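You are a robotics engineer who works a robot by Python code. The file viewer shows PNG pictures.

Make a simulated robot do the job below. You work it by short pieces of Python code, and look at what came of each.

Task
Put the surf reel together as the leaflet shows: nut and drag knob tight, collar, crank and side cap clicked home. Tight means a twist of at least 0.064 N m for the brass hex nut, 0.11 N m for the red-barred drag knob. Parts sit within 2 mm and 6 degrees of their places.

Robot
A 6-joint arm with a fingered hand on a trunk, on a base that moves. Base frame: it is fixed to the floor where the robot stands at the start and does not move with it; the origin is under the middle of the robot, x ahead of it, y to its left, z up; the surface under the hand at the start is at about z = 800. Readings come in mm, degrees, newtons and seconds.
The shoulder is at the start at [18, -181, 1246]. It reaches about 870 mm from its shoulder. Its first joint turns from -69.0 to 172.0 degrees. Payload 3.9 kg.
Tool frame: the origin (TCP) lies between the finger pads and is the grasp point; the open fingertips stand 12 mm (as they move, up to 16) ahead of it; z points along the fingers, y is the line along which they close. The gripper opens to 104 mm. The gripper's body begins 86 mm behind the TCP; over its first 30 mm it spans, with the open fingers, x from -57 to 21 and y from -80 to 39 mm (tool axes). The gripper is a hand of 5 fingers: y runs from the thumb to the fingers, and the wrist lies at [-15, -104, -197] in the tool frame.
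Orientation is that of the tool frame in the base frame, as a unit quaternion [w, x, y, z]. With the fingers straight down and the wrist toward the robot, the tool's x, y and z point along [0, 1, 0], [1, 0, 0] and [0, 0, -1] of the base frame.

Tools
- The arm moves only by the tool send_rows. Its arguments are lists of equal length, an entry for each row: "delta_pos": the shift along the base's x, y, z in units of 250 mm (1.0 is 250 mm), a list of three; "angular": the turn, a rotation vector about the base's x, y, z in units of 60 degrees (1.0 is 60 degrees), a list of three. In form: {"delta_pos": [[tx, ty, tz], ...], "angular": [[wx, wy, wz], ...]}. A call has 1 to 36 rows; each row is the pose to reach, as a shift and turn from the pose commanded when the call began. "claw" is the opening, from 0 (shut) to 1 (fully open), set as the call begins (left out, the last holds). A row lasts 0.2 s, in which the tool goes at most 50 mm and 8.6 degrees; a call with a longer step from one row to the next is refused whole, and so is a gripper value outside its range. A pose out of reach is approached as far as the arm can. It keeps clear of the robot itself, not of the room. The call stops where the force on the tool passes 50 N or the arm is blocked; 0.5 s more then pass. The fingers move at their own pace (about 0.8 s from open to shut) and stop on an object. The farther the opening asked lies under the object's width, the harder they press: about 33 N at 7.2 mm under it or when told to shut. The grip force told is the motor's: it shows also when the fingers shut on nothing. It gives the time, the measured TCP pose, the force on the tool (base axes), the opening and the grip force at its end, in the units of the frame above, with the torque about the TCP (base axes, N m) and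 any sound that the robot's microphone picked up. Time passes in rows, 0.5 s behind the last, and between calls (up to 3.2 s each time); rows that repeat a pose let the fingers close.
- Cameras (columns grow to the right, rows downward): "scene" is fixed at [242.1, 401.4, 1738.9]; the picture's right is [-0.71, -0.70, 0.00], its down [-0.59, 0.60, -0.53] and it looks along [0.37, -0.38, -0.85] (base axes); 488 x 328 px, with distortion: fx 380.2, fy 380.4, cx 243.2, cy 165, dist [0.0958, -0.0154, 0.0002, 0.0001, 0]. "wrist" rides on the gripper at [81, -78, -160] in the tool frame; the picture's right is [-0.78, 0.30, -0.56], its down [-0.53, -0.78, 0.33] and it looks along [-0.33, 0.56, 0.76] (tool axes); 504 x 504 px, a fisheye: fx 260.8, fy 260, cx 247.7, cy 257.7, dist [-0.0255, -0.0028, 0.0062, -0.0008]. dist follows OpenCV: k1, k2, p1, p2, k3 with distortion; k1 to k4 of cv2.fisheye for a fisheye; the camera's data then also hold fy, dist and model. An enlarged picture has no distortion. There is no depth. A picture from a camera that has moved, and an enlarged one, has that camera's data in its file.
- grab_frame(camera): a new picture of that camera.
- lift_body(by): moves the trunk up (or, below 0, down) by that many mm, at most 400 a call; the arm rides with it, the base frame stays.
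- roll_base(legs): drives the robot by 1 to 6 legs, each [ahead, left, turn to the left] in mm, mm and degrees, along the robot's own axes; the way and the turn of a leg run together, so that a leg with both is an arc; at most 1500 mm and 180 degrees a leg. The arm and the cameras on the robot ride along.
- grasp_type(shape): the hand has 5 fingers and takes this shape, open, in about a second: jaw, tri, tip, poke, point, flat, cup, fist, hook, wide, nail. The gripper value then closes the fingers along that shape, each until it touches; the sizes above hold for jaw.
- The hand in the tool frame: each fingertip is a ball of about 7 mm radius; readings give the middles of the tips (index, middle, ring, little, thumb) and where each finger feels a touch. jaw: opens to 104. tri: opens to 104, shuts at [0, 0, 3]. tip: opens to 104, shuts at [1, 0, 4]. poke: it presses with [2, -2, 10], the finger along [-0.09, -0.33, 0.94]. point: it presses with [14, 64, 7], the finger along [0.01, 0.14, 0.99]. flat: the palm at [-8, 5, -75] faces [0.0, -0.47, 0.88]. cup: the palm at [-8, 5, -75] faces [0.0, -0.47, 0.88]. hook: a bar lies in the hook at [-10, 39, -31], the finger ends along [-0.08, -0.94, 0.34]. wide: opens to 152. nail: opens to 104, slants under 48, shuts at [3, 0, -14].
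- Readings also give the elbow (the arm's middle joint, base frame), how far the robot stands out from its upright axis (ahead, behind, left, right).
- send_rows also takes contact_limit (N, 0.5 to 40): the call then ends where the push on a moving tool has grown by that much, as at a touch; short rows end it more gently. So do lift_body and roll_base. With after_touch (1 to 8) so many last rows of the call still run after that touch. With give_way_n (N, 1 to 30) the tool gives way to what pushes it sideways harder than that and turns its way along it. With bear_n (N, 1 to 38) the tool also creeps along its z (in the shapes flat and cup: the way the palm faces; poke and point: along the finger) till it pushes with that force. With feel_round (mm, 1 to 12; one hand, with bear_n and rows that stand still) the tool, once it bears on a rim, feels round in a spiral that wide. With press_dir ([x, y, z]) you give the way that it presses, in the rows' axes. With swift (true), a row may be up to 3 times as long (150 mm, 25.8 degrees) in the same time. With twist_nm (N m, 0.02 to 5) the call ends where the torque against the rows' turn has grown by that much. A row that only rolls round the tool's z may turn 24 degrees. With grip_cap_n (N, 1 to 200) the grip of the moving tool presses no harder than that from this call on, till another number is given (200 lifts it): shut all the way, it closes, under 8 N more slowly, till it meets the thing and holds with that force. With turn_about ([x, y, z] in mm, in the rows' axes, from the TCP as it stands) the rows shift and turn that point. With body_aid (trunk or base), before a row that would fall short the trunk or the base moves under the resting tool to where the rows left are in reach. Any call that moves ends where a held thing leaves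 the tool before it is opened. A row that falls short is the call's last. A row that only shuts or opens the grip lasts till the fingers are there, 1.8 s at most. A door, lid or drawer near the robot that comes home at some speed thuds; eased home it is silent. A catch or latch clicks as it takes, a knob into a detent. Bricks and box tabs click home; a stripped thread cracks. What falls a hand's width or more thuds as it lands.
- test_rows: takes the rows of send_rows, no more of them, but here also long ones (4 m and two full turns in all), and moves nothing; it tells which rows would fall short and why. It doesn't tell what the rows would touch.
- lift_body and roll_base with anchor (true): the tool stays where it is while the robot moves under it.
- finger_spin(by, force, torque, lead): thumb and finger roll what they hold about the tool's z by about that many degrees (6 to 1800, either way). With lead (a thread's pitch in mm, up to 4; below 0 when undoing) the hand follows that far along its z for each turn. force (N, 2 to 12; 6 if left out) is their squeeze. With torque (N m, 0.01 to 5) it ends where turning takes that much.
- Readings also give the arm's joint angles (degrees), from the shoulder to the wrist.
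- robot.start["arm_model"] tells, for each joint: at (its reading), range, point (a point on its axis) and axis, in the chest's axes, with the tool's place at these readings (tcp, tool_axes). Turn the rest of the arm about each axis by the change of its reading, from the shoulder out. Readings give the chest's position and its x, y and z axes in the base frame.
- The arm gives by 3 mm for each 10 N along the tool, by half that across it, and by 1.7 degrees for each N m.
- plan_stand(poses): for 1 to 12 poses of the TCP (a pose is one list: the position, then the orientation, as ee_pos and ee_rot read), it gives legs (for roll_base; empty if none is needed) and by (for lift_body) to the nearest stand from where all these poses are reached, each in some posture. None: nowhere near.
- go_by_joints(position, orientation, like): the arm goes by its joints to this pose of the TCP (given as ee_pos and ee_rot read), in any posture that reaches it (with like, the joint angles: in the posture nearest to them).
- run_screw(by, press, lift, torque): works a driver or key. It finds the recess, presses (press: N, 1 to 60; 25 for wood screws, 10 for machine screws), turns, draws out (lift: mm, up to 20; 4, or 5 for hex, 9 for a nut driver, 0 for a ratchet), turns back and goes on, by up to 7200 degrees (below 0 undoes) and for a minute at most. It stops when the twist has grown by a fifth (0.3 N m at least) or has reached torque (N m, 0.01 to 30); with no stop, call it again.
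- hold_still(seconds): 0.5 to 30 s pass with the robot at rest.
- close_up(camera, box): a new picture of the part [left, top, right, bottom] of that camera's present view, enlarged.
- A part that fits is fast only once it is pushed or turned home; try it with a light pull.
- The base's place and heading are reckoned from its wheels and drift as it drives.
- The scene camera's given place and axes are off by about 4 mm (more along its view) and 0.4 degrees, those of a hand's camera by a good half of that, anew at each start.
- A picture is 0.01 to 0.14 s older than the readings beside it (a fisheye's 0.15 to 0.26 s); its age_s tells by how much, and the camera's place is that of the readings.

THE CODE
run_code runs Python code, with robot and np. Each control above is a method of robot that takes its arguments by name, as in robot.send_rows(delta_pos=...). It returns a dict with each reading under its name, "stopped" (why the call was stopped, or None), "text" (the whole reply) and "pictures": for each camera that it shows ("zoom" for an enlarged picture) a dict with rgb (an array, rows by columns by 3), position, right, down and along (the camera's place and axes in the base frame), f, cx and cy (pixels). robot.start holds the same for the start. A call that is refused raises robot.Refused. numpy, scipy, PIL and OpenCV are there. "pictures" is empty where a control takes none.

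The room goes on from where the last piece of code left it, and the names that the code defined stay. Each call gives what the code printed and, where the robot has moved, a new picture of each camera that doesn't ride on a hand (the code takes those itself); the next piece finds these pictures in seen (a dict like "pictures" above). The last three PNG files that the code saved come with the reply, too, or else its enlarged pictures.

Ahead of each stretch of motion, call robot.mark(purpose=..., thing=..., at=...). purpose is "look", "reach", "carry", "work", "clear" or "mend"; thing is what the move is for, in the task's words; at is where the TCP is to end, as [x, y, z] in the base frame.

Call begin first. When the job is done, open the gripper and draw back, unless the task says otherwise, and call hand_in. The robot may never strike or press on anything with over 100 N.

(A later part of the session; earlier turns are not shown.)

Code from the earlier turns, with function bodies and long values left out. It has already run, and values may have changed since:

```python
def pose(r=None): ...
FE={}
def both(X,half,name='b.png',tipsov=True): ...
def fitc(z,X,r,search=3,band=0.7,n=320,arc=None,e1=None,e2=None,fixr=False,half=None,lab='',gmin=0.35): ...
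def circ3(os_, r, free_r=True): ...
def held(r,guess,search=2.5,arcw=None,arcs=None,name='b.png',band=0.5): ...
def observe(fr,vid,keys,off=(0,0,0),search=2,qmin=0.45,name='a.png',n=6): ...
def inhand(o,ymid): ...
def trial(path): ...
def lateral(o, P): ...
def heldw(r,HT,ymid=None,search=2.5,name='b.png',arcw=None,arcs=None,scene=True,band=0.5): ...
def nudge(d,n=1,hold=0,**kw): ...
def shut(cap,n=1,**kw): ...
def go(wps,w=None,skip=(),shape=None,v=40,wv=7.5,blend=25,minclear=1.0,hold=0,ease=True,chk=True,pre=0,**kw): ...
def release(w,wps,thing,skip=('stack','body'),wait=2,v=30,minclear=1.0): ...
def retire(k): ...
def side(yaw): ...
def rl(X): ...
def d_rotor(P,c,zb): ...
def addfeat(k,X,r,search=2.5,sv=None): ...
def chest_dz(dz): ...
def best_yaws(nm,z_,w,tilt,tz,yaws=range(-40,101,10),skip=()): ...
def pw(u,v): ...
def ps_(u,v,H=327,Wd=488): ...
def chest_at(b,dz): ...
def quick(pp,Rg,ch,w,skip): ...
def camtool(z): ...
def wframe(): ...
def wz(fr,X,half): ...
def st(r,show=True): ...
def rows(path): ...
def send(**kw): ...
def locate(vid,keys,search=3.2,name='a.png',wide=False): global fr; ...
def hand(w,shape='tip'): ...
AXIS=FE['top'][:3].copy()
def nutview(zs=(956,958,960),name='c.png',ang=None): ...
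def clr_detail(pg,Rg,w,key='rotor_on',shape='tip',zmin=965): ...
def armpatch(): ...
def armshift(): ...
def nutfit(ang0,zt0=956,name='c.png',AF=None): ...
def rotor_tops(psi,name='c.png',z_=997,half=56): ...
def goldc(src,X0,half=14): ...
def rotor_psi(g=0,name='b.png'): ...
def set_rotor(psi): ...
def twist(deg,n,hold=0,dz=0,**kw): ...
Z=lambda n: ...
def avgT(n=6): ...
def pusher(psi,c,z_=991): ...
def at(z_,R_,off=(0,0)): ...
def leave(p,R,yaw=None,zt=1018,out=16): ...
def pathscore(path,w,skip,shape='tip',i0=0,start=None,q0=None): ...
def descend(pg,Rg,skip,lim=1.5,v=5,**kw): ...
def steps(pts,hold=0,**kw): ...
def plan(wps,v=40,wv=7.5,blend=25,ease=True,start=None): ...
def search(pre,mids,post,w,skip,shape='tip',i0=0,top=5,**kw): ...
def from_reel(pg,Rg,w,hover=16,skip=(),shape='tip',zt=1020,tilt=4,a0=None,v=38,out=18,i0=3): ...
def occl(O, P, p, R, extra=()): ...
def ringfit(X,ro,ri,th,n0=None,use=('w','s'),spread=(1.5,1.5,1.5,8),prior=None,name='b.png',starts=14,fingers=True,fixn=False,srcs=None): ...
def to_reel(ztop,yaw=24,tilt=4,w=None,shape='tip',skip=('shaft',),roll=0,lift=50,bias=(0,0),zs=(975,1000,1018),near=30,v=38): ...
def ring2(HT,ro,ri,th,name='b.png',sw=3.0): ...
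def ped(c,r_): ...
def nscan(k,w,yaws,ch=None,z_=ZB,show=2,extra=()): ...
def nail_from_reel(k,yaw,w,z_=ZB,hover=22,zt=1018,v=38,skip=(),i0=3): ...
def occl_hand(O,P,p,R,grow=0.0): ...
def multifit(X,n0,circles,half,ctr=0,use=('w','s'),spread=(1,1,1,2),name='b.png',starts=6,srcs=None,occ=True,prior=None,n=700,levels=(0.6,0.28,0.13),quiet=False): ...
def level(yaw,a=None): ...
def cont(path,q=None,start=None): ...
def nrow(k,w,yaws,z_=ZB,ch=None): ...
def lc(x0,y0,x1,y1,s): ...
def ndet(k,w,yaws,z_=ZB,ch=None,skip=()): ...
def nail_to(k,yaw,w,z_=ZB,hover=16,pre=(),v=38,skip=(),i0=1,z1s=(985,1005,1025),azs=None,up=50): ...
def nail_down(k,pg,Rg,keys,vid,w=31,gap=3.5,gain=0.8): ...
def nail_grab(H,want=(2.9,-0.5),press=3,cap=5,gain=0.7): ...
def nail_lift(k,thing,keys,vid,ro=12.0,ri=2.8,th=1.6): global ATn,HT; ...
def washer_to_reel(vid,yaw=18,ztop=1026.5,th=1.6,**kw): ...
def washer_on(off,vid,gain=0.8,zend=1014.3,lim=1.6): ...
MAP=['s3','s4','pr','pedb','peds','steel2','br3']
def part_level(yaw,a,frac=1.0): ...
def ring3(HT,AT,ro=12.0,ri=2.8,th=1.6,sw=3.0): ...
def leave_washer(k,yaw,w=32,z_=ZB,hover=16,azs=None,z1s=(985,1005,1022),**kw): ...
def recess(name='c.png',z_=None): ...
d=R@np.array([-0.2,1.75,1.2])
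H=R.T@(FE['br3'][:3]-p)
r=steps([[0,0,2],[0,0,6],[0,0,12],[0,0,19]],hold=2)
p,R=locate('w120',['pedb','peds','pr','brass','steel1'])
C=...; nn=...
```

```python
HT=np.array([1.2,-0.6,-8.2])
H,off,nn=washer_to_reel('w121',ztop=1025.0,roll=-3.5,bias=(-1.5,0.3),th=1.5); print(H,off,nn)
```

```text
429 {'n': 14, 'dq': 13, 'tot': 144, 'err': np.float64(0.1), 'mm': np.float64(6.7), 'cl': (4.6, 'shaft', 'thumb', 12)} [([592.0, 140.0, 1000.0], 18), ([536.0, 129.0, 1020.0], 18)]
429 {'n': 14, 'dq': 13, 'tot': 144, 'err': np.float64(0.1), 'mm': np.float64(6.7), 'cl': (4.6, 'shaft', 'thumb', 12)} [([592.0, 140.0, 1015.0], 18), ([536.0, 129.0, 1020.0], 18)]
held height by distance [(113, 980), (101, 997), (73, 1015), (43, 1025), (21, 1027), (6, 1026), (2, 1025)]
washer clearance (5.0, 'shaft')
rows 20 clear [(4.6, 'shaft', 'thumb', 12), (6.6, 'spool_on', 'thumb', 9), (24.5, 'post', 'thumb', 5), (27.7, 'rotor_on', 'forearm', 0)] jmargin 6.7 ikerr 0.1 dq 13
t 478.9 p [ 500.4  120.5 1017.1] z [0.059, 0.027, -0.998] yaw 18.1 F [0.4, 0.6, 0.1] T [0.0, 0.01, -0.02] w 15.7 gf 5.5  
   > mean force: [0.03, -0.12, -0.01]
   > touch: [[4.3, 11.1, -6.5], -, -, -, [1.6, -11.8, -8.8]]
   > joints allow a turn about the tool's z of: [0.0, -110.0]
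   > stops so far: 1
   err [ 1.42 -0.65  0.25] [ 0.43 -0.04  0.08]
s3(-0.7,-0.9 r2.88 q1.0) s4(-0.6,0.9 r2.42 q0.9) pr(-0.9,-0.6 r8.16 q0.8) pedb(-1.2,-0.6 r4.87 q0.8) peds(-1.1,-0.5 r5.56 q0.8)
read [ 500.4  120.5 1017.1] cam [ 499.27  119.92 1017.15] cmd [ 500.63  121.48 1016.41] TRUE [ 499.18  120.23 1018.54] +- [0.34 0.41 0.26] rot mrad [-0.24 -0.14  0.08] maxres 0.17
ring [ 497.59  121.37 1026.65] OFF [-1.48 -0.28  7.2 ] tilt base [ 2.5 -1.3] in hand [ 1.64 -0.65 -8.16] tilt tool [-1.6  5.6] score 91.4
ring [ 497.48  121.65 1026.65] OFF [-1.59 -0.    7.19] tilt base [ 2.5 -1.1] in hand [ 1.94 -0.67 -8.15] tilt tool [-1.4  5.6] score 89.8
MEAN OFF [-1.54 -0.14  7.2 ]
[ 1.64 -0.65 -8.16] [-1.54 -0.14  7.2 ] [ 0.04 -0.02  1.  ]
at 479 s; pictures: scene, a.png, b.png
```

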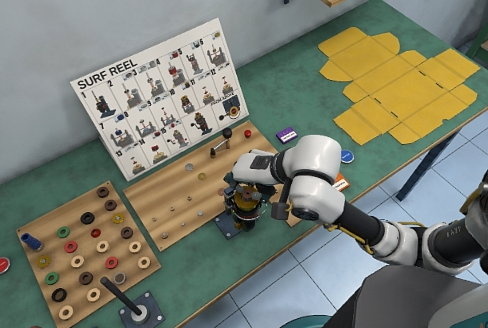

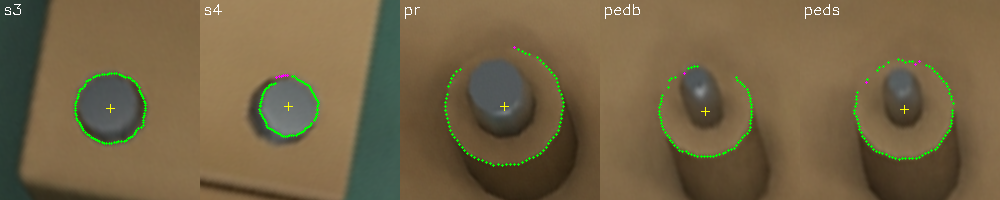

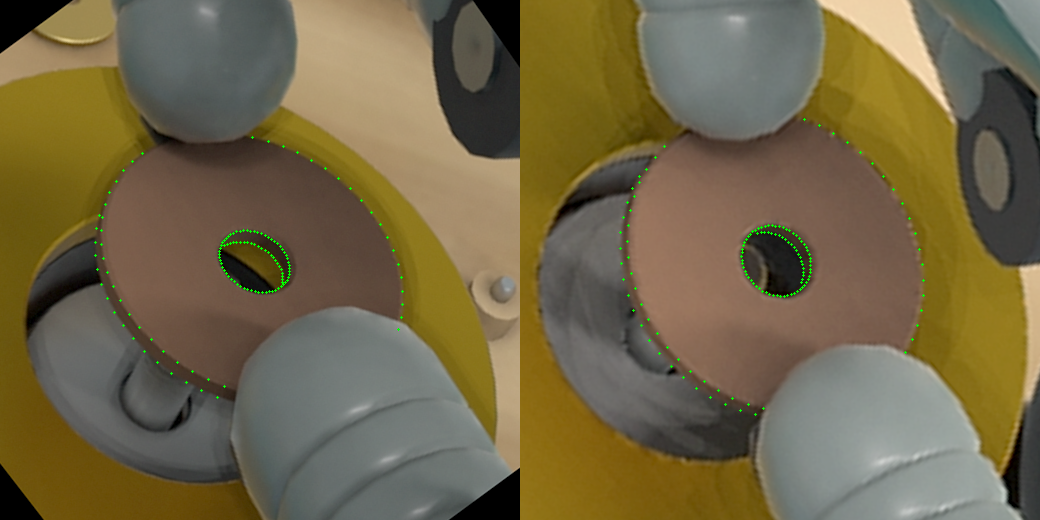

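```python
HT=H; AT=pose()[1].T@nn
def w_near(off,vid,th=1.5,gain=0.8,top=3.0):
    d=np.r_[-gain*off[:2],0]; D=off[2]-top
    r=steps([d*0.6+[0,0,-0.35*D],d+[0,0,-0.8*D],d+[0,0,-D]],hold=4,contact_limit=1.8)
    p,R=locate(vid,MAP); return ring3(HT,AT,th=th)
def w_in(off,vid,th=1.5,gain=0.7,through=3.0,lim=1.7):
    d=np.r_[-gain*off[:2],0]; g=max(off[2]-th,0.3); D=off[2]+through
    zs=[0.15*g,0.45*g,0.8*g,g+0.3,g+1.0,g+1.8,g+2.7,(g+2.7+D)/2,D]
    r=steps([d*(0.6 if i==0 else 1)+[0,0,-z_] for i,z_ in enumerate(zs)],hold=1,contact_limit=lim)
    p,R=locate(vid,MAP); return ring3(HT,AT,th=th)
H,off,AT=w_near(off,'w122'); print(H,off,AT)
```

```text
t 480.5 p [ 501.9  120.8 1013.7] z [0.059, 0.027, -0.998] yaw 18.1 F [-0.5, -0.6, 1.1] T [-0.01, -0.02, 0.02] w 15.8 gf 5.6  
   > mean force: [-0.02, 0.15, 1.49]
   > touch: [[5.0, 10.9, -7.5], -, -, -, [2.3, -12.2, -8.8]]
   > joints allow a turn about the tool's z of: [0.0, -110.0]
   > stops so far: 1
s3(0.5,0.5 r2.90 q1.0) s4(-0.3,-0.0 r2.44 q0.9) pr(0.4,0.6 r8.22 q0.8) pedb(0.5,0.5 r4.88 q0.7) peds(0.5,0.3 r5.63 q0.9)
read [ 501.9  120.8 1013.7] cam [ 501.67  122.   1014.07] cmd [ 501.86  121.59 1012.21] TRUE [ 501.97  121.56 1013.43] +- [0.33 0.41 0.26] rot mrad [-0.28  0.24  1.2 ] maxres 0.1
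ring [ 500.46  122.73 1021.61] OFF [1.39 1.08 2.16] tilt base [ 2.8 -0.8] in hand [ 1.65 -0.54 -8.22] tilt tool [-1.2  6.1] score 84.6
ring [ 500.03  122.71 1021.62] OFF [0.96 1.05 2.16] tilt base [ 2.6 -0.5] in hand [ 1.76 -0.96 -8.25] tilt tool [-0.8  5.9] score 84.8
MEAN OFF [1.18 1.06 2.16]
[ 1.65 -0.54 -8.22] [1.18 1.06 2.16] [-0.02  0.11 -0.99]
at 481 s; pictures: scene, a.png, b.png
```

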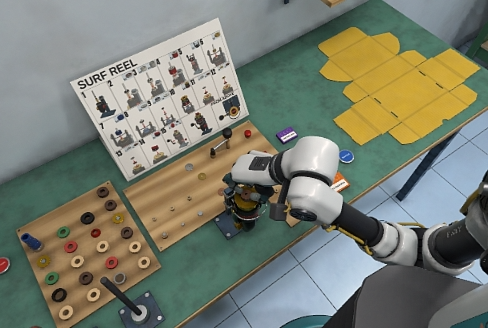

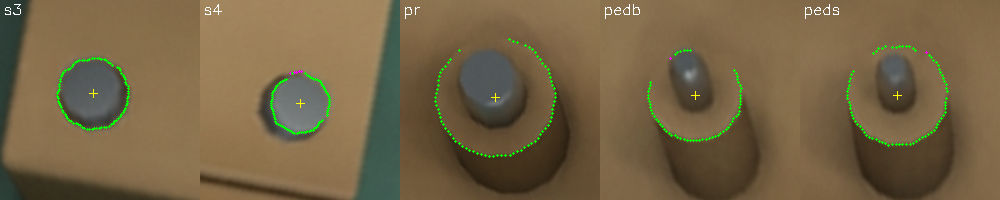

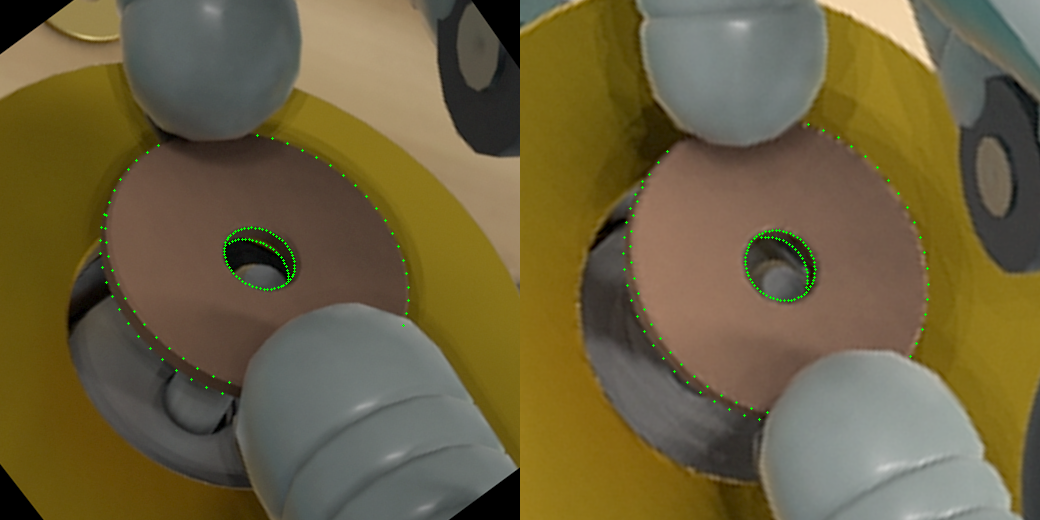

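```python
HT=H
d=np.r_[-0.7*off[:2],0]
r=steps([d*0.5+[0,0,0.5],d+[0,0,0.5]],hold=4)
p,R=locate('w123',MAP); H,off,AT=ring3(HT,AT,th=1.9); print(H,off,AT)
```

```text
t 481.8 p [ 500.6  119.9 1013.4] z [0.059, 0.027, -0.998] yaw 18.1 F [-0.5, 0.1, 0.3] T [0.01, 0.0, 0.06] w 15.8 gf 5.5  
   > mean force: [-0.21, -0.08, 0.07]
   > touch: [[5.2, 10.5, -6.1], -, -, -, [1.8, -11.6, -8.2]]
   > joints allow a turn about the tool's z of: [0.0, -110.0]
   > stops so far: 1
s3(-1.0,-0.9 r2.91 q1.0) s4(-1.7,-1.5 r2.44 q0.9) pr(-1.1,-0.8 r8.22 q0.8) pedb(-0.9,-0.9 r4.91 q0.7) peds(-1.0,-1.2 r5.61 q0.8)
read [ 500.6  119.9 1013.4] cam [ 499.83  119.76 1013.85] cmd [ 501.04  120.84 1012.71] TRUE [ 501.35  120.53 1013.17] +- [0.34 0.42 0.26] rot mrad [ 0.44 -0.47  1.42] maxres 0.11
ring [ 499.82  121.74 1021.4 ] OFF [0.75 0.08 1.94] tilt base [ 2.7 -1.3] in hand [ 1.68 -0.55 -8.26] tilt tool [-1.7  5.8] score 76.3
ring [ 499.66  122.16 1021.4 ] OFF [0.59 0.5  1.94] tilt base [ 2.8 -1.2] in hand [ 2.14 -0.58 -8.26] tilt tool [-1.6  5.9] score 78.8
MEAN OFF [0.67 0.29 1.94]
[ 1.68 -0.55 -8.26] [0.67 0.29 1.94] [-0.03  0.1  -0.99]
at 482 s; pictures: scene, a.png, b.png
```

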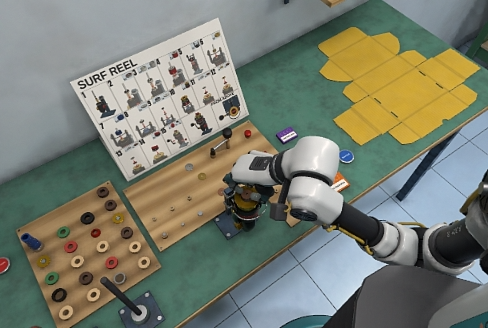

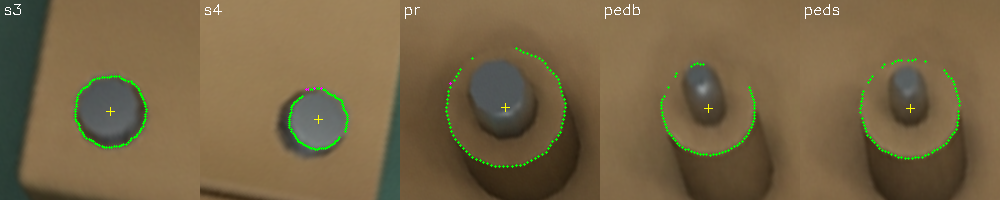

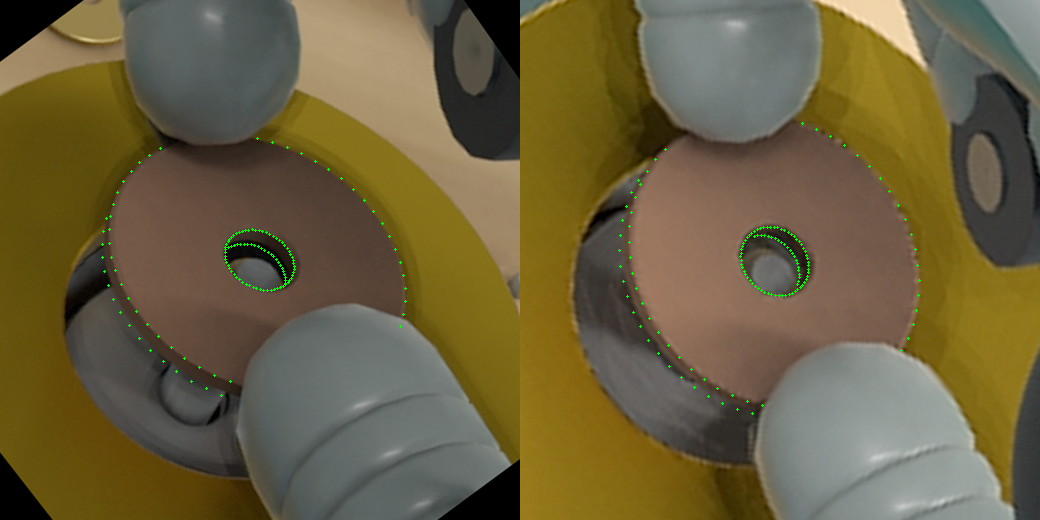

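```python
H,off,AT=w_in(off,'w124',th=1.5); print(H,off,AT)
```

```text
t 483.9 p [ 500.5  120.  1012.8] z [0.059, 0.027, -0.998] yaw 18.1 F [1.0, -0.7, 0.2] T [0.03, -0.04, 0.03] w 15.7 gf 4.3 STOP: stopped in row 8: the force on the tool changed by as much as was asked; the commanded pose now lies on the row's line, as far along as the tool got
   > touch: [[4.4, 11.1, -6.7], -, -, -, [1.9, -11.7, -9.0]]
   > joints allow a turn about the tool's z of: [0.0, -110.0]
   > stops so far: 1
   > stopped in row 8: the force on the tool changed by as much as was asked; the commanded pose now lies on the row's line, as far along as the tool got
s3(1.3,-1.0 r2.91 q1.0) s4(0.6,-1.9 r2.47 q0.9) pr(1.3,-0.9 r8.23 q0.8) pedb(1.6,-1.0 r4.94 q0.8) peds(1.5,-1.3 r5.59 q0.8)
read [ 500.5  120.  1012.8] cam [ 500.5   120.06 1013.61] cmd [ 500.5  120.  1012.8] TRUE [ 500.18  121.01 1012.71] +- [0.33 0.43 0.26] rot mrad [0.49 0.85 1.38] maxres 0.1
ring [ 498.66  122.   1020.87] OFF [-0.41  0.34  1.41] tilt base [ 1.7 -0.7] in hand [ 1.48 -0.61 -8.2 ] tilt tool [-0.7  5. ] score 98.7
ring [ 498.69  122.3  1020.87] OFF [-0.38  0.64  1.42] tilt base [ 1.5 -0.5] in hand [ 1.76 -0.49 -8.19] tilt tool [-0.5  5. ] score 90.0
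MEAN OFF [-0.39  0.49  1.41]
[ 1.48 -0.61 -8.2 ] [-0.39  0.49  1.41] [-0.01  0.09 -1.  ]
at 484 s; pictures: scene, a.png, b.png
```

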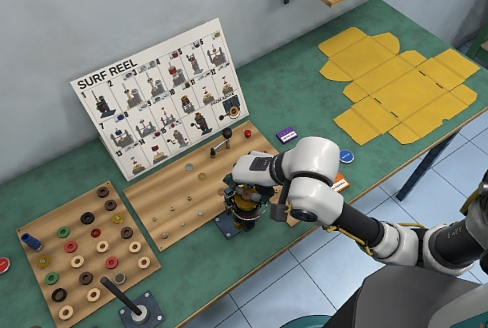

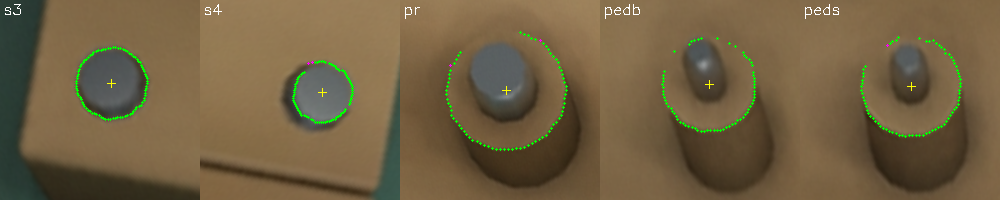

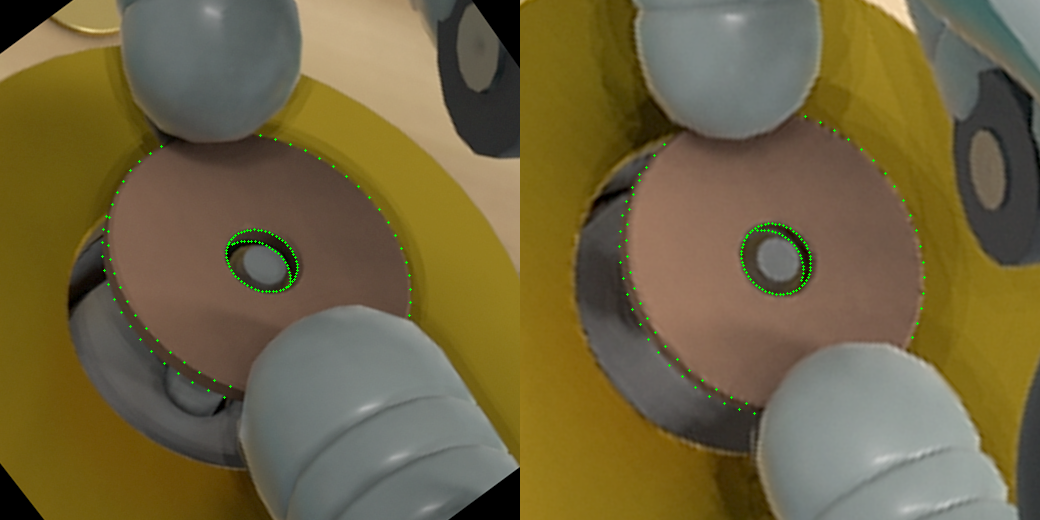

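```python
def w_on(off,vid,th=1.5,gain=0.75,lim=1.8):
    d=np.r_[-gain*off[:2],0]; D=off[2]+3.6
    r=steps([d*0.7+[0,0,-0.1],d+[0,0,-0.4]]+[d+[0,0,-z_] for z_ in (0.9,1.5,2.3,3.2,(3.2+D)/2,D)],hold=1,contact_limit=lim)
    p,R=locate(vid,MAP); return ring3(HT,AT,th=th)
H,off,AT=w_on(off,'w125'); print(H,off,AT)
```

```text
t 484.7 p [ 500.1  119.9 1012.9] z [0.059, 0.027, -0.998] yaw 18.1 F [1.7, -0.9, 1.1] T [0.0, 0.0, -0.03] w 15.8 gf 4.3 STOP: stopped in row 2: the force on the tool changed by as much as was asked; the commanded pose now lies on the row's line, as far along as the tool got
   > touch: [[2.6, 11.5, -7.0], -, -, -, [1.7, -11.9, -8.8]]
   > joints allow a turn about the tool's z of: [0.0, -110.0]
   > stops so far: 1
   > stopped in row 2: the force on the tool changed by as much as was asked; the commanded pose now lies on the row's line, as far along as the tool got
s3(1.2,-0.9 r2.91 q1.0) s4(0.6,-1.9 r2.45 q0.9) pr(1.1,-0.8 r8.23 q0.8) pedb(1.4,-0.9 r4.92 q0.7) peds(1.3,-1.2 r5.61 q0.8)
read [ 500.1  119.9 1012.9] cam [ 500.11  119.96 1013.65] cmd [ 500.1  119.9 1012.9] TRUE [ 499.88  120.85 1012.78] +- [0.33 0.42 0.26] rot mrad [0.56 0.7  1.1 ] maxres 0.1
ring [ 498.48  121.82 1020.96] OFF [-0.59  0.16  1.5 ] tilt base [ 1.7 -0.5] in hand [ 1.41 -0.5  -8.22] tilt tool [-0.5  5.1] score 90.7
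ring [ 498.42  122.09 1020.95] OFF [-0.65  0.43  1.5 ] tilt base [ 0.9 -0.6] in hand [ 1.69 -0.48 -8.21] tilt tool [-0.4  4.4] score 91.3
MEAN OFF [-0.62  0.3   1.5 ]
[ 1.41 -0.5  -8.22] [-0.62  0.3   1.5 ] [-0.01  0.09 -1.  ]
at 485 s; pictures: scene, a.png, b.png
```

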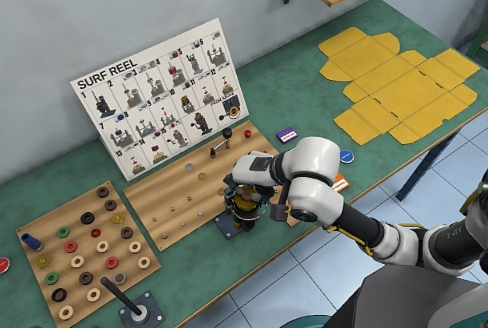

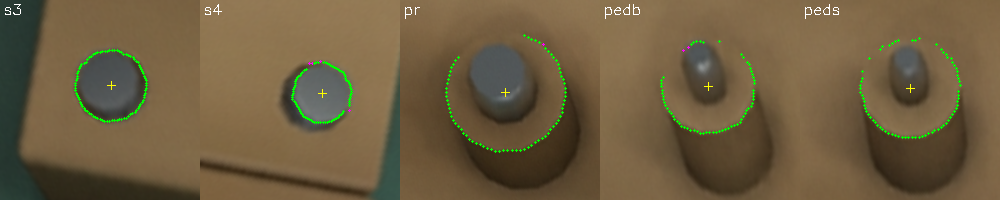

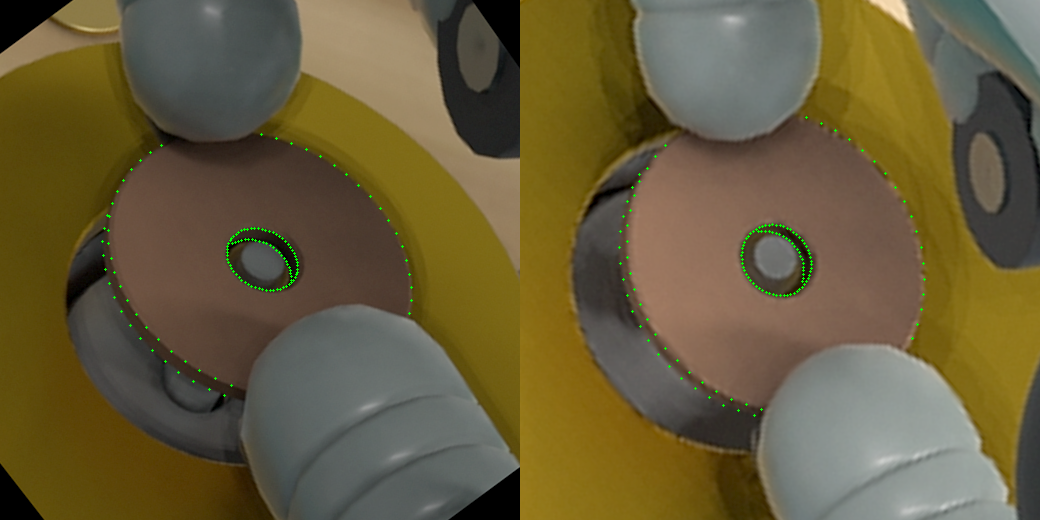

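```python
H,off,AT=w_on(np.array([-0.9,0.45,1.5]),'w126',gain=0.8,lim=2.6); print(H,off,AT)
```

```text
t 486.6 p [ 500.4  120.6 1010.4] z [0.059, 0.027, -0.998] yaw 18.1 F [1.7, -1.8, -1.6] T [0.0, 0.05, 0.01] w 15.7 gf 5.0 STOP: stopped in row 7: the force on the tool changed by as much as was asked; the commanded pose now lies on the row's line, as far along as the tool got
   > touch: [[3.2, 11.1, -7.2], -, -, -, [1.9, -11.9, -9.4]]
   > joints allow a turn about the tool's z of: [0.0, -110.0]
   > stops so far: 1
   > stopped in row 7: the force on the tool changed by as much as was asked; the commanded pose now lies on the row's line, as far along as the tool got
s3(0.5,-1.2 r2.90 q1.0) s4(0.3,-1.4 r2.42 q0.9) pr(0.4,-1.0 r8.22 q0.8) pedb(0.7,-1.0 r4.91 q0.7) peds(0.7,-1.2 r5.60 q0.8)
read [ 500.4  120.6 1010.4] cam [ 500.12  119.72 1009.83] cmd [ 500.4  120.6 1010.4] TRUE [ 499.99  120.69 1009.65] +- [0.33 0.41 0.26] rot mrad [0.5  0.82 0.43] maxres 0.11
ring [ 498.32  121.75 1017.89] OFF [-0.75  0.09 -1.57] tilt base [ 1.8 -1.1] in hand [ 1.57 -0.73 -8.29] tilt tool [-1.3  5. ] score 75.0
ring [ 498.78  121.57 1017.88] OFF [-0.29 -0.09 -1.57] tilt base [ 2.6 -1.2] in hand [ 1.25 -0.35 -8.27] tilt tool [-1.6  5.7] score 80.7
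MEAN OFF [-0.52  0.   -1.57]
[ 1.57 -0.73 -8.29] [-0.52  0.   -1.57] [-0.02  0.09 -1.  ]
at 487 s; pictures: scene, a.png, b.png
```

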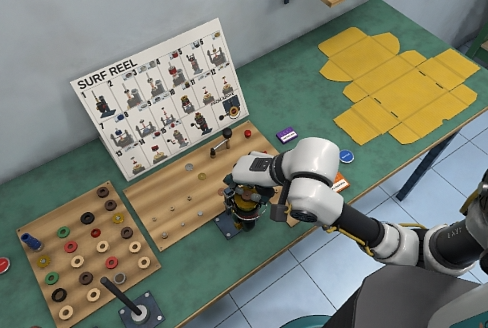

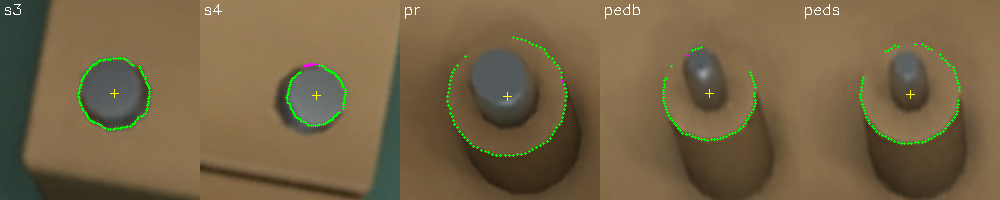

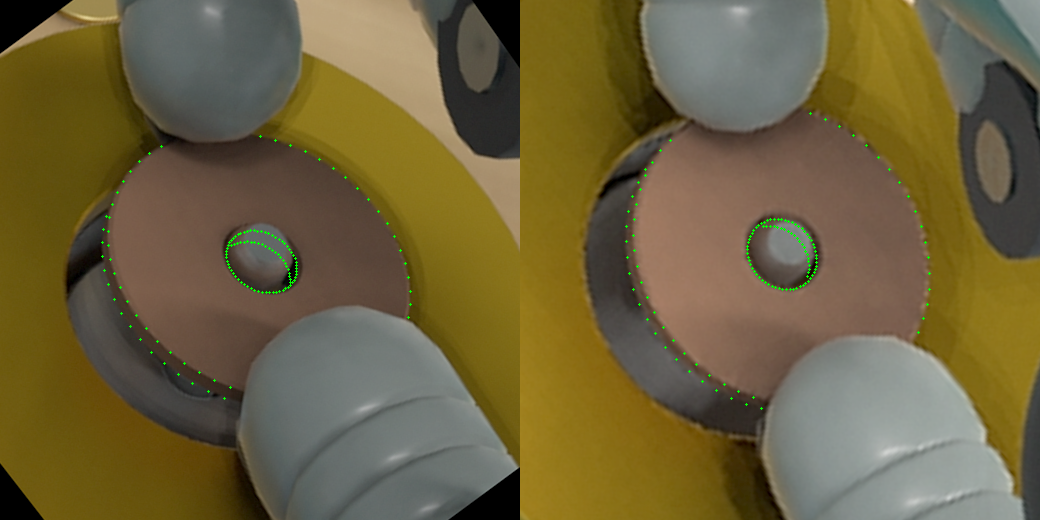

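```python
r=steps([[0.25,-0.3,-0.8],[0.45,-0.5,-2.0]],hold=1)
p,R=locate('w127',MAP,name=None) if False else locate('w127',MAP)
print(p+R@HT-AXIS)
wps,pg,Rg=leave_washer('brass',50,w=32); print(pg)
```

```text
t 487.3 p [ 500.8  120.2 1009.5] z [0.059, 0.027, -0.998] yaw 18.1 F [0.2, -0.2, -0.3] T [-0.03, -0.03, -0.02] w 15.7 gf 5.5  
   > touch: [[3.5, 11.3, -6.9], -, -, -, [2.1, -12.2, -10.0]]
   > joints allow a turn about the tool's z of: [0.0, -110.0]
   > stops so far: 1
s3(1.0,0.4 r2.90 q1.0) s4(0.0,0.2 r2.92 q0.9) pr(0.9,0.5 r8.22 q0.8) pedb(1.0,0.4 r4.90 q0.7) peds(1.0,0.2 r5.61 q0.8)
read [ 500.8  120.2 1009.5] cam [ 500.84  121.38 1010.32] cmd [ 500.85  120.1  1008.4 ] TRUE [ 500.67  121.06 1009.93] +- [0.33 0.42 0.26] rot mrad [-0.58  0.63  1.36] maxres 0.13
[ 0.09  0.58 -1.34]
215 {'n': 12, 'dq': 14, 'tot': 139, 'err': np.float64(0.2), 'mm': np.float64(7.1), 'cl': (13.6, 'spool_on', 'thumb', 3)} [([570.0, 110.0, 1022.0], 18)]
218 {'n': 13, 'dq': 13, 'tot': 140, 'err': np.float64(0.2), 'mm': np.float64(7.1), 'cl': (13.3, 'shaft', 'thumb', 2)} [([599.0, 105.0, 1022.0], 18)]
rows 12 clear [(9.4, 'spool_on', 'thumb', 0), (9.5, 'shaft', 'thumb', 1), (15.2, 'board', 'fing0', 11), (23.7, 'crank', 'curl3', 11)] jmargin 7.1 ikerr 0.2 dq 14
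every row is in reach
fingertips at the last pose, as now bent (base frame): [[716.0, 99.0, 828.0], [713.0, 78.0, 873.0], [724.0, 66.0, 880.0], [731.0, 57.0, 885.0], [695.0, 75.0, 830.0]]
[708.25  87.39 800.3 ]
at 487 s; pictures: scene, a.png
```

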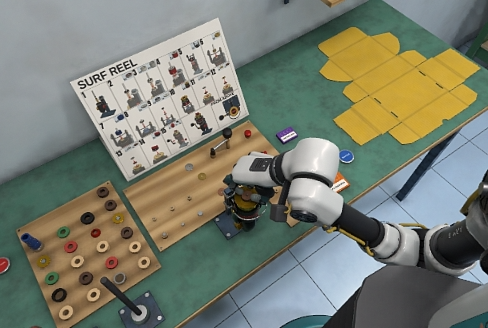

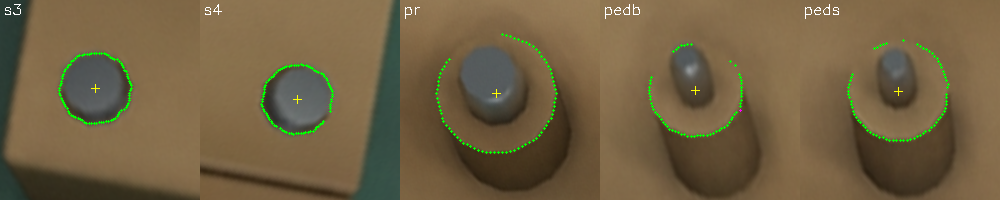

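```python
both(p+R@HT,18,tipsov=False)
```

```text
at 487 s; pictures: b.png
```

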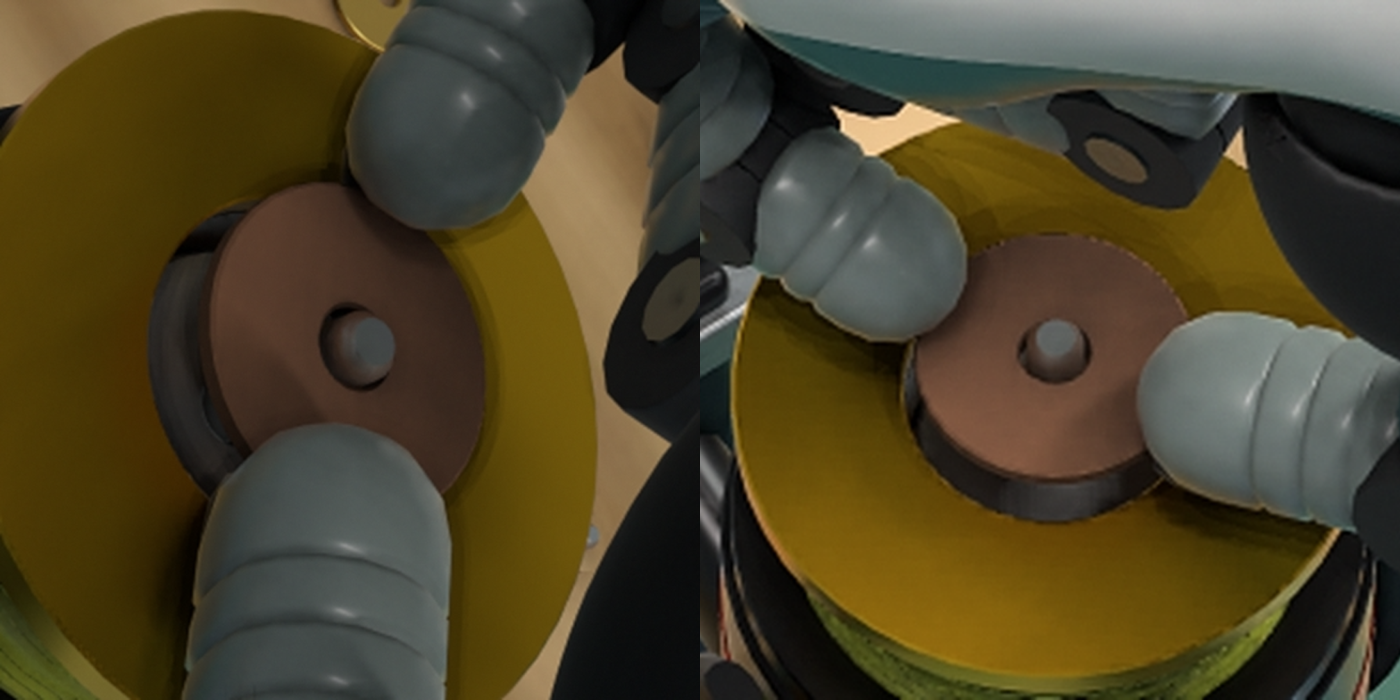

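```python
robot.mark(purpose='reach',thing='brass washer',at=pg.round().tolist())
r=go(wps,w=32,pre=2,hold=4,shape='nail',skip=('brass',),v=38,grip_cap_n=20)
recess()
p,R=locate('w128',['brass','steel1','peds','pedb','pr','s2'],search=5); print(p-pg, R.T@(FE['brass'][:3]-p))
```

```text
rows 18 clear [(4.3, 'spool_on', 'thumb', 0), (9.5, 'shaft', 'thumb', 3), (15.2, 'board', 'fing0', 13), (23.7, 'crank', 'curl3', 13)] jmargin 7.1 ikerr 0.2 dq 14
t 492.3 p [708.5  86.8 814.5] z [0.002, -0.005, -1.0] yaw 50.1 F [0.0, -0.5, 0.0] T [0.02, 0.0, 0.0] w 32.5 gf 0.0  
   > mean force: [-0.05, -0.16, -0.01]
   > joints allow a turn about the tool's z of: [120.0, -20.0]
   > stops so far: 1
   err [ 0.25 -0.59 -1.8 ] [-0.29 -0.14  0.12]
brass(0.5,-1.4 r12.10 q0.8) steel1(1.2,-1.4 r12.15 q0.3 REJ) peds(0.4,-0.1 r5.65 q0.8) pedb(0.5,0.4 r4.97 q0.7) pr(-0.1,0.6 r8.30 q0.7) s2(2.5,1.1 r2.43 q0.8)
read [708.5  86.8 814.5] cam [709.23  86.93 816.03] cmd [708.43  86.43 814.77] TRUE [709.69  88.39 814.47] +- [0.16 0.12 0.25] rot mrad [-1.35  1.98 -0.41] maxres 0.14
[ 1.44  1.   14.17] [ 1.9  -2.16  5.27]
at 492 s; pictures: scene, c.png, a.png
```

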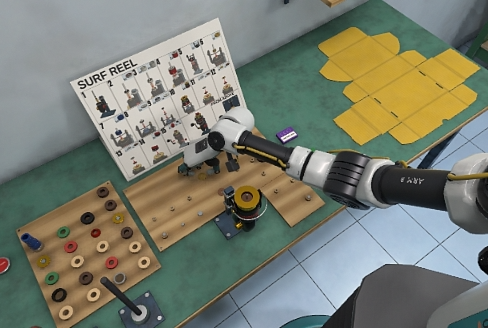

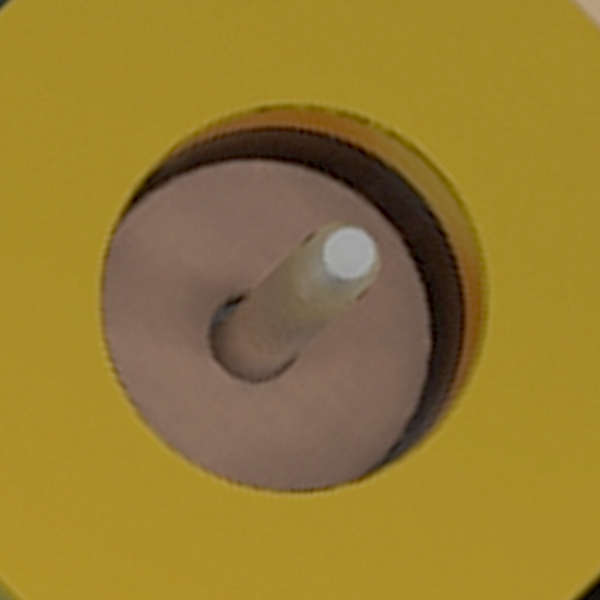

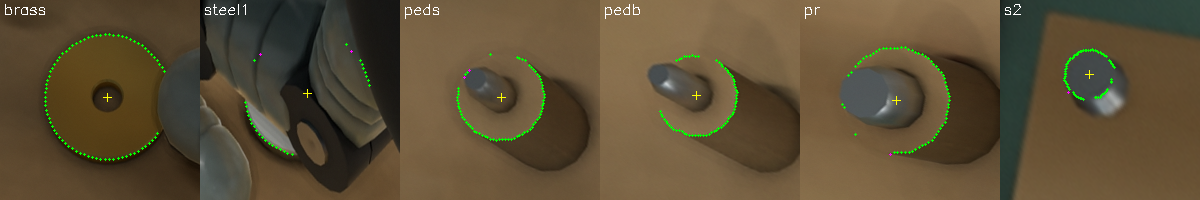

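```python
H=nail_down('brass',pg,Rg,['brass','peds','pedb','pr','s2'],'w129',w=32,gap=3.0,gain=0.65)
```

```text
rows 5 clear [(19.1, 'steel1', 'fing0', 1), (19.8, 'crank', 'curl3', 1), (20.0, 'post', 'cam', 1), (37.4, 'br1', 'thumb', 1)] jmargin 46.4 ikerr 0.1 dq 7
t 493.5 p [707.6  85.7 804.8] z [0.001, 0.008, -1.0] yaw 49.8 F [-0.3, 0.8, 0.7] T [0.0, -0.04, -0.02] w 32.5 gf 0.0  
   > mean force: [0.18, 0.24, 0.26]
   > joints allow a turn about the tool's z of: [110.0, -20.0]
   > stops so far: 1
   err [-1.15 -2.04  1.5 ] [ 0.47 -0.05 -0.24]
brass(0.9,-0.2 r12.04 q1.0) peds(0.9,0.3 r5.64 q0.7) pedb(0.9,0.5 r4.94 q0.7) pr(0.6,0.6 r8.23 q0.7) s2(2.5,1.6 r2.43 q0.7)
read [707.6  85.7 804.8] cam [707.47  85.72 804.63] cmd [707.5   85.78 803.6 ] TRUE [706.88  85.92 804.1 ] +- [0.17 0.12 0.24] rot mrad [-1.41  3.29 -0.58] maxres 0.25
off [-1.37 -1.47  3.8 ] in hand [ 1.33  1.52 -5.09] [1.8, 23.5, -14.5] [1.5, -23.6, -13.9]
at 494 s; pictures: scene, a.png
```

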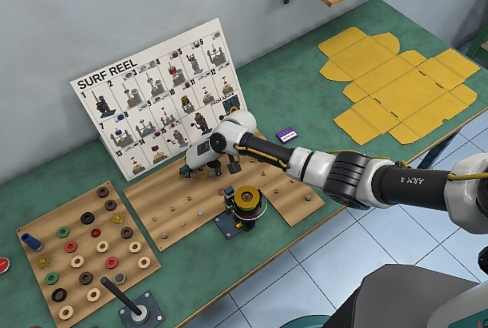

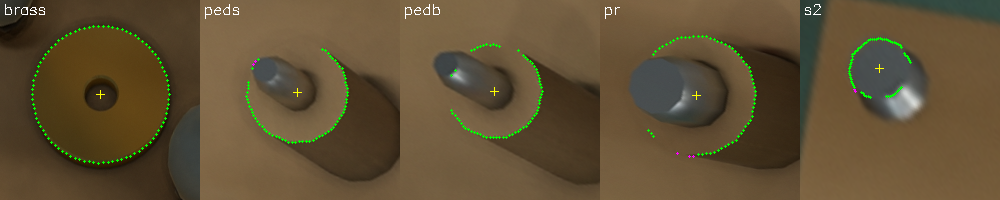

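```python
def grab(H,want=(1.3,-0.5),gain=0.65):
    p,R=pose(); e=np.array([H[0]-want[0],H[1]-want[1],0]); d=R@e*gain; d[2]=0
    r=steps([d*0.6+[0,0,-0.5],d+[0,0,-1],d+[0,0,-1],d+[0,0,-1]],bear_n=3,press_dir=[0,0,-1])
    if r['force'][2]<1.5 and not any(r['touch']): r=steps([[0,0,0]]*2,bear_n=3,press_dir=[0,0,-1])
    r=shut(5,n=5,bear_n=3,press_dir=[0,0,-1]); assert r['gripper_width']>13; return r
r=grab(H)
r=nail_lift('brass','brass washer',['peds','pedb','pr'],'w130',th=1.4); print(HT,ATn,r['touch'])
```

```text
t 494.6 p [707.7  86.7 801.1] z [0.005, 0.009, -1.0] yaw 49.7 F [1.0, 0.0, 2.6] T [0.04, -0.01, 0.05] w 33.0 gf 0.1  
   > mean force: [0.39, 0.02, 2.07]
   > touch: [[5.4, 18.6, -7.2], -, -, -, -]
   > joints allow a turn about the tool's z of: [110.0, -20.0]
   > stops so far: 1
t 496.3 p [707.3  85.1 802.1] z [0.005, 0.007, -1.0] yaw 49.8 F [-0.6, -0.6, 3.8] T [0.03, 0.01, -0.02] w 16.6 gf 4.5  
   > mean force: [0.21, 0.08, 3.78]
   > touch: [[1.7, 10.7, -8.0], -, -, -, [-1.7, -12.0, -6.3]]
   > joints allow a turn about the tool's z of: [110.0, -20.0]
   > stops so far: 1
tips [2.6, 15.4, -14.4] [2.7, -17.9, -15.0]
t 497.5 p [708.4  87.3 819.9] z [0.003, 0.008, -1.0] yaw 49.8 F [-0.3, 0.3, 0.0] T [0.02, 0.0, 0.01] w 16.3 gf 4.8  
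   > mean force: [-0.33, 0.5, 0.23]
   > touch: [[-1.0, 10.7, -7.7], -, -, -, [-0.1, -12.2, -6.9]]
   > joints allow a turn about the tool's z of: [120.0, -20.0]
   > stops so far: 1
peds(0.3,0.5 r5.63 q0.7) pedb(0.5,1.0 r4.95 q0.7) pr(0.1,1.2 r8.26 q0.7)
read [708.4  87.3 819.9] cam [707.72  87.49 820.58] cmd [707.3  85.1 822.1] TRUE [708.05  87.81 819.61] +- [0.28 0.33 0.4 ] rot mrad [-0.85 -0.35  0.38] maxres 0.08
[3.2, 16.0, -13.7] [3.1, -16.6, -15.5]
ring [705.88  88.77 828.21] OFF [ 206.81  -32.89 -191.24] tilt base [0.7 2.6] in hand [ 2.3  -0.61 -8.6 ] tilt tool [1.3 2.9] score 68.8
[ 2.3  -0.61 -8.6 ] [ 0.02  0.05 -1.  ] [[-1.0, 10.7, -7.7], None, None, None, [-0.1, -12.2, -6.9]]
at 498 s; pictures: scene, a.png, b.png
```

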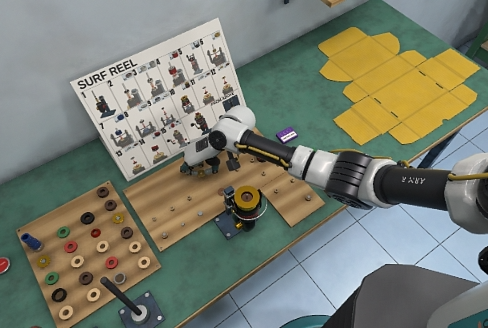

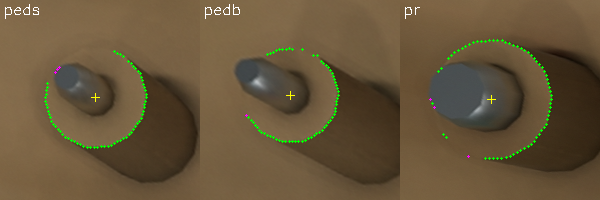

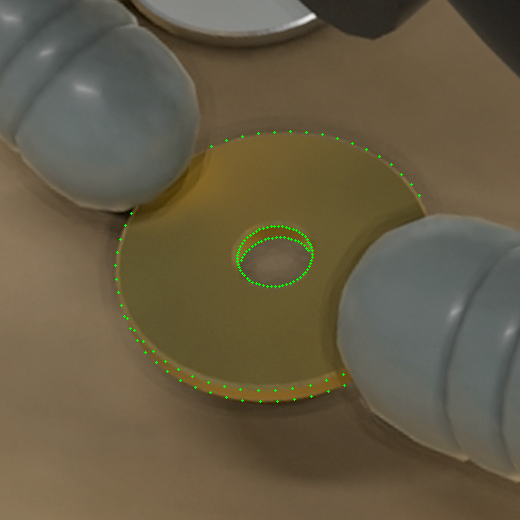

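```python
H,off,nn=washer_to_reel('w131',ztop=1024.5,th=1.4); print(H,off,nn)
```

```text
352 {'n': 12, 'dq': 13, 'tot': 136, 'err': np.float64(0.1), 'mm': np.float64(8.1), 'cl': (5.5, 'shaft', 'thumb', 10)} [([594.0, 105.0, 1015.0], 34), ([538.0, 114.0, 1019.0], 18)]
354 {'n': 12, 'dq': 14, 'tot': 136, 'err': np.float64(0.1), 'mm': np.float64(8.1), 'cl': (5.5, 'shaft', 'thumb', 10)} [([570.0, 109.0, 1000.0], 34), ([538.0, 114.0, 1019.0], 18)]
held height by distance [(123, 988), (97, 1016), (68, 1025), (45, 1027), (23, 1026), (7, 1025), (0, 1024)]
washer clearance (4.5, 'shaft')
rows 18 clear [(5.5, 'shaft', 'thumb', 10), (11.5, 'spool_on', 'fing0', 11), (24.6, 'board', 'fing0', 0), (29.1, 'crank', 'curl3', 0)] jmargin 8.1 ikerr 0.1 dq 13
t 501.9 p [ 500.2  120.4 1017.7] z [-0.004, -0.002, -1.0] yaw 18.2 F [-0.3, -0.3, 0.5] T [-0.02, 0.01, 0.0] w 16.1 gf 4.2  
   > mean force: [-0.09, 0.04, -0.06]
   > touch: [[-0.8, 10.1, -7.5], -, -, -, [-1.3, -11.6, -7.7]]
   > joints allow a turn about the tool's z of: [10.0, -110.0]
   > stops so far: 1
   err [-0.16  0.74  1.8 ] [-0.12  0.23  0.23]
s3(-0.1,0.9 r2.89 q1.0) s4(-0.9,1.3 r2.44 q0.9) pr(-0.3,1.1 r8.21 q0.9) pedb(-0.3,1.0 r4.90 q0.6) peds(-0.4,0.9 r5.60 q0.8)
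read [ 500.2  120.4 1017.7] cam [ 500.11  120.51 1018.84] cmd [ 499.6   116.95 1018.39] TRUE [ 500.54  119.72 1018.81] +- [0.34 0.44 0.27] rot mrad [-1.38 -0.4   0.93] maxres 0.17
ring [ 498.47  121.46 1027.36] OFF [-0.6  -0.19  7.91] tilt base [-1.9  3.8] in hand [ 2.29 -1.46 -8.55] tilt tool [ 4.1 -0.9] score 100.1
ring [ 498.24  122.98 1027.36] OFF [-0.82  1.32  7.91] tilt base [-2.   3.9] in hand [ 3.8  -1.2  -8.55] tilt tool [ 4.3 -0.9] score 109.5
MEAN OFF [-0.71  0.57  7.91]
[ 2.29 -1.46 -8.55] [-0.71  0.57  7.91] [-0.03  0.07  1.  ]
at 502 s; pictures: scene, a.png, b.png
```

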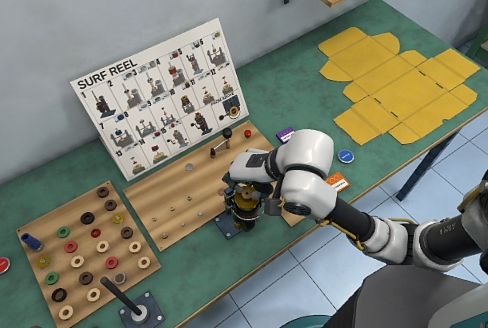

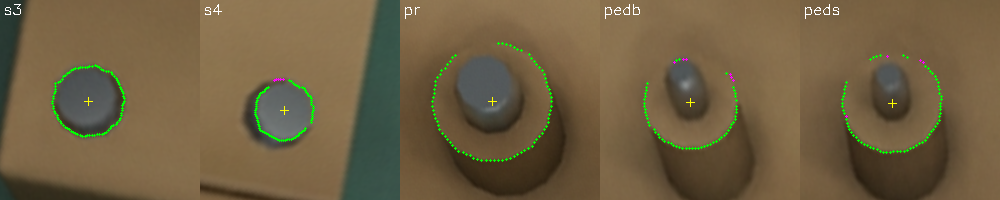

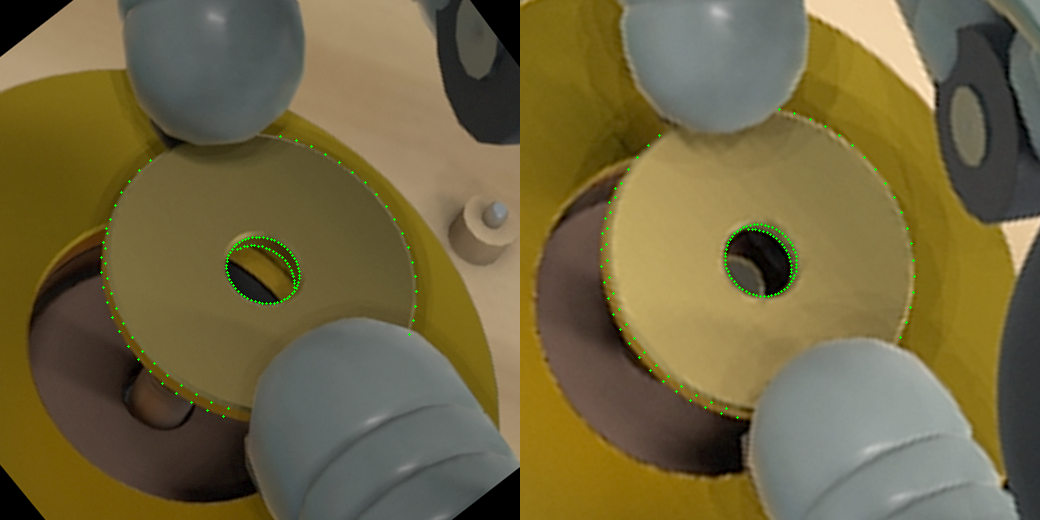

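```python
HT=H; AT=pose()[1].T@nn
H,off,AT=w_near(off,'w132',th=1.4,gain=0.5,top=3.8); print(H,off,AT)
```

```text
t 503.4 p [ 501.7  119.1 1013.5] z [-0.004, -0.002, -1.0] yaw 18.2 F [0.1, 0.3, -0.3] T [0.01, -0.04, 0.07] w 16.1 gf 4.7  
   > mean force: [0.28, -0.06, 0.27]
   > touch: [[-1.3, 10.2, -7.7], -, -, -, [-0.7, -12.3, -7.0]]
   > joints allow a turn about the tool's z of: [10.0, -110.0]
   > stops so far: 1
s3(0.3,0.2 r2.89 q1.0) s4(0.2,0.0 r2.45 q0.9) pr(0.2,0.4 r8.22 q0.9) pedb(0.5,0.4 r4.91 q0.7) peds(0.5,0.2 r5.62 q0.8)
read [ 501.7  119.1 1013.5] cam [ 501.56  118.6  1013.81] cmd [ 499.96  116.67 1014.28] TRUE [ 501.6   118.53 1013.52] +- [0.33 0.41 0.26] rot mrad [-0.47  0.49 -0.18] maxres 0.13
ring [ 499.7   120.08 1022.07] OFF [ 0.64 -1.57  2.61] tilt base [-0.7 -0.3] in hand [ 2.08 -1.33 -8.54] tilt tool [-0.1 -0.8] score 105.0
ring [ 499.92  120.36 1022.07] OFF [ 0.85 -1.29  2.62] tilt base [-0.8 -0.1] in hand [ 2.27 -1.03 -8.54] tilt tool [ 0.2 -0.9] score 112.9
MEAN OFF [ 0.74 -1.43  2.61]
[ 2.08 -1.33 -8.54] [ 0.74 -1.43  2.61] [-0.   -0.01 -1.  ]
at 503 s; pictures: scene, a.png, b.png
```

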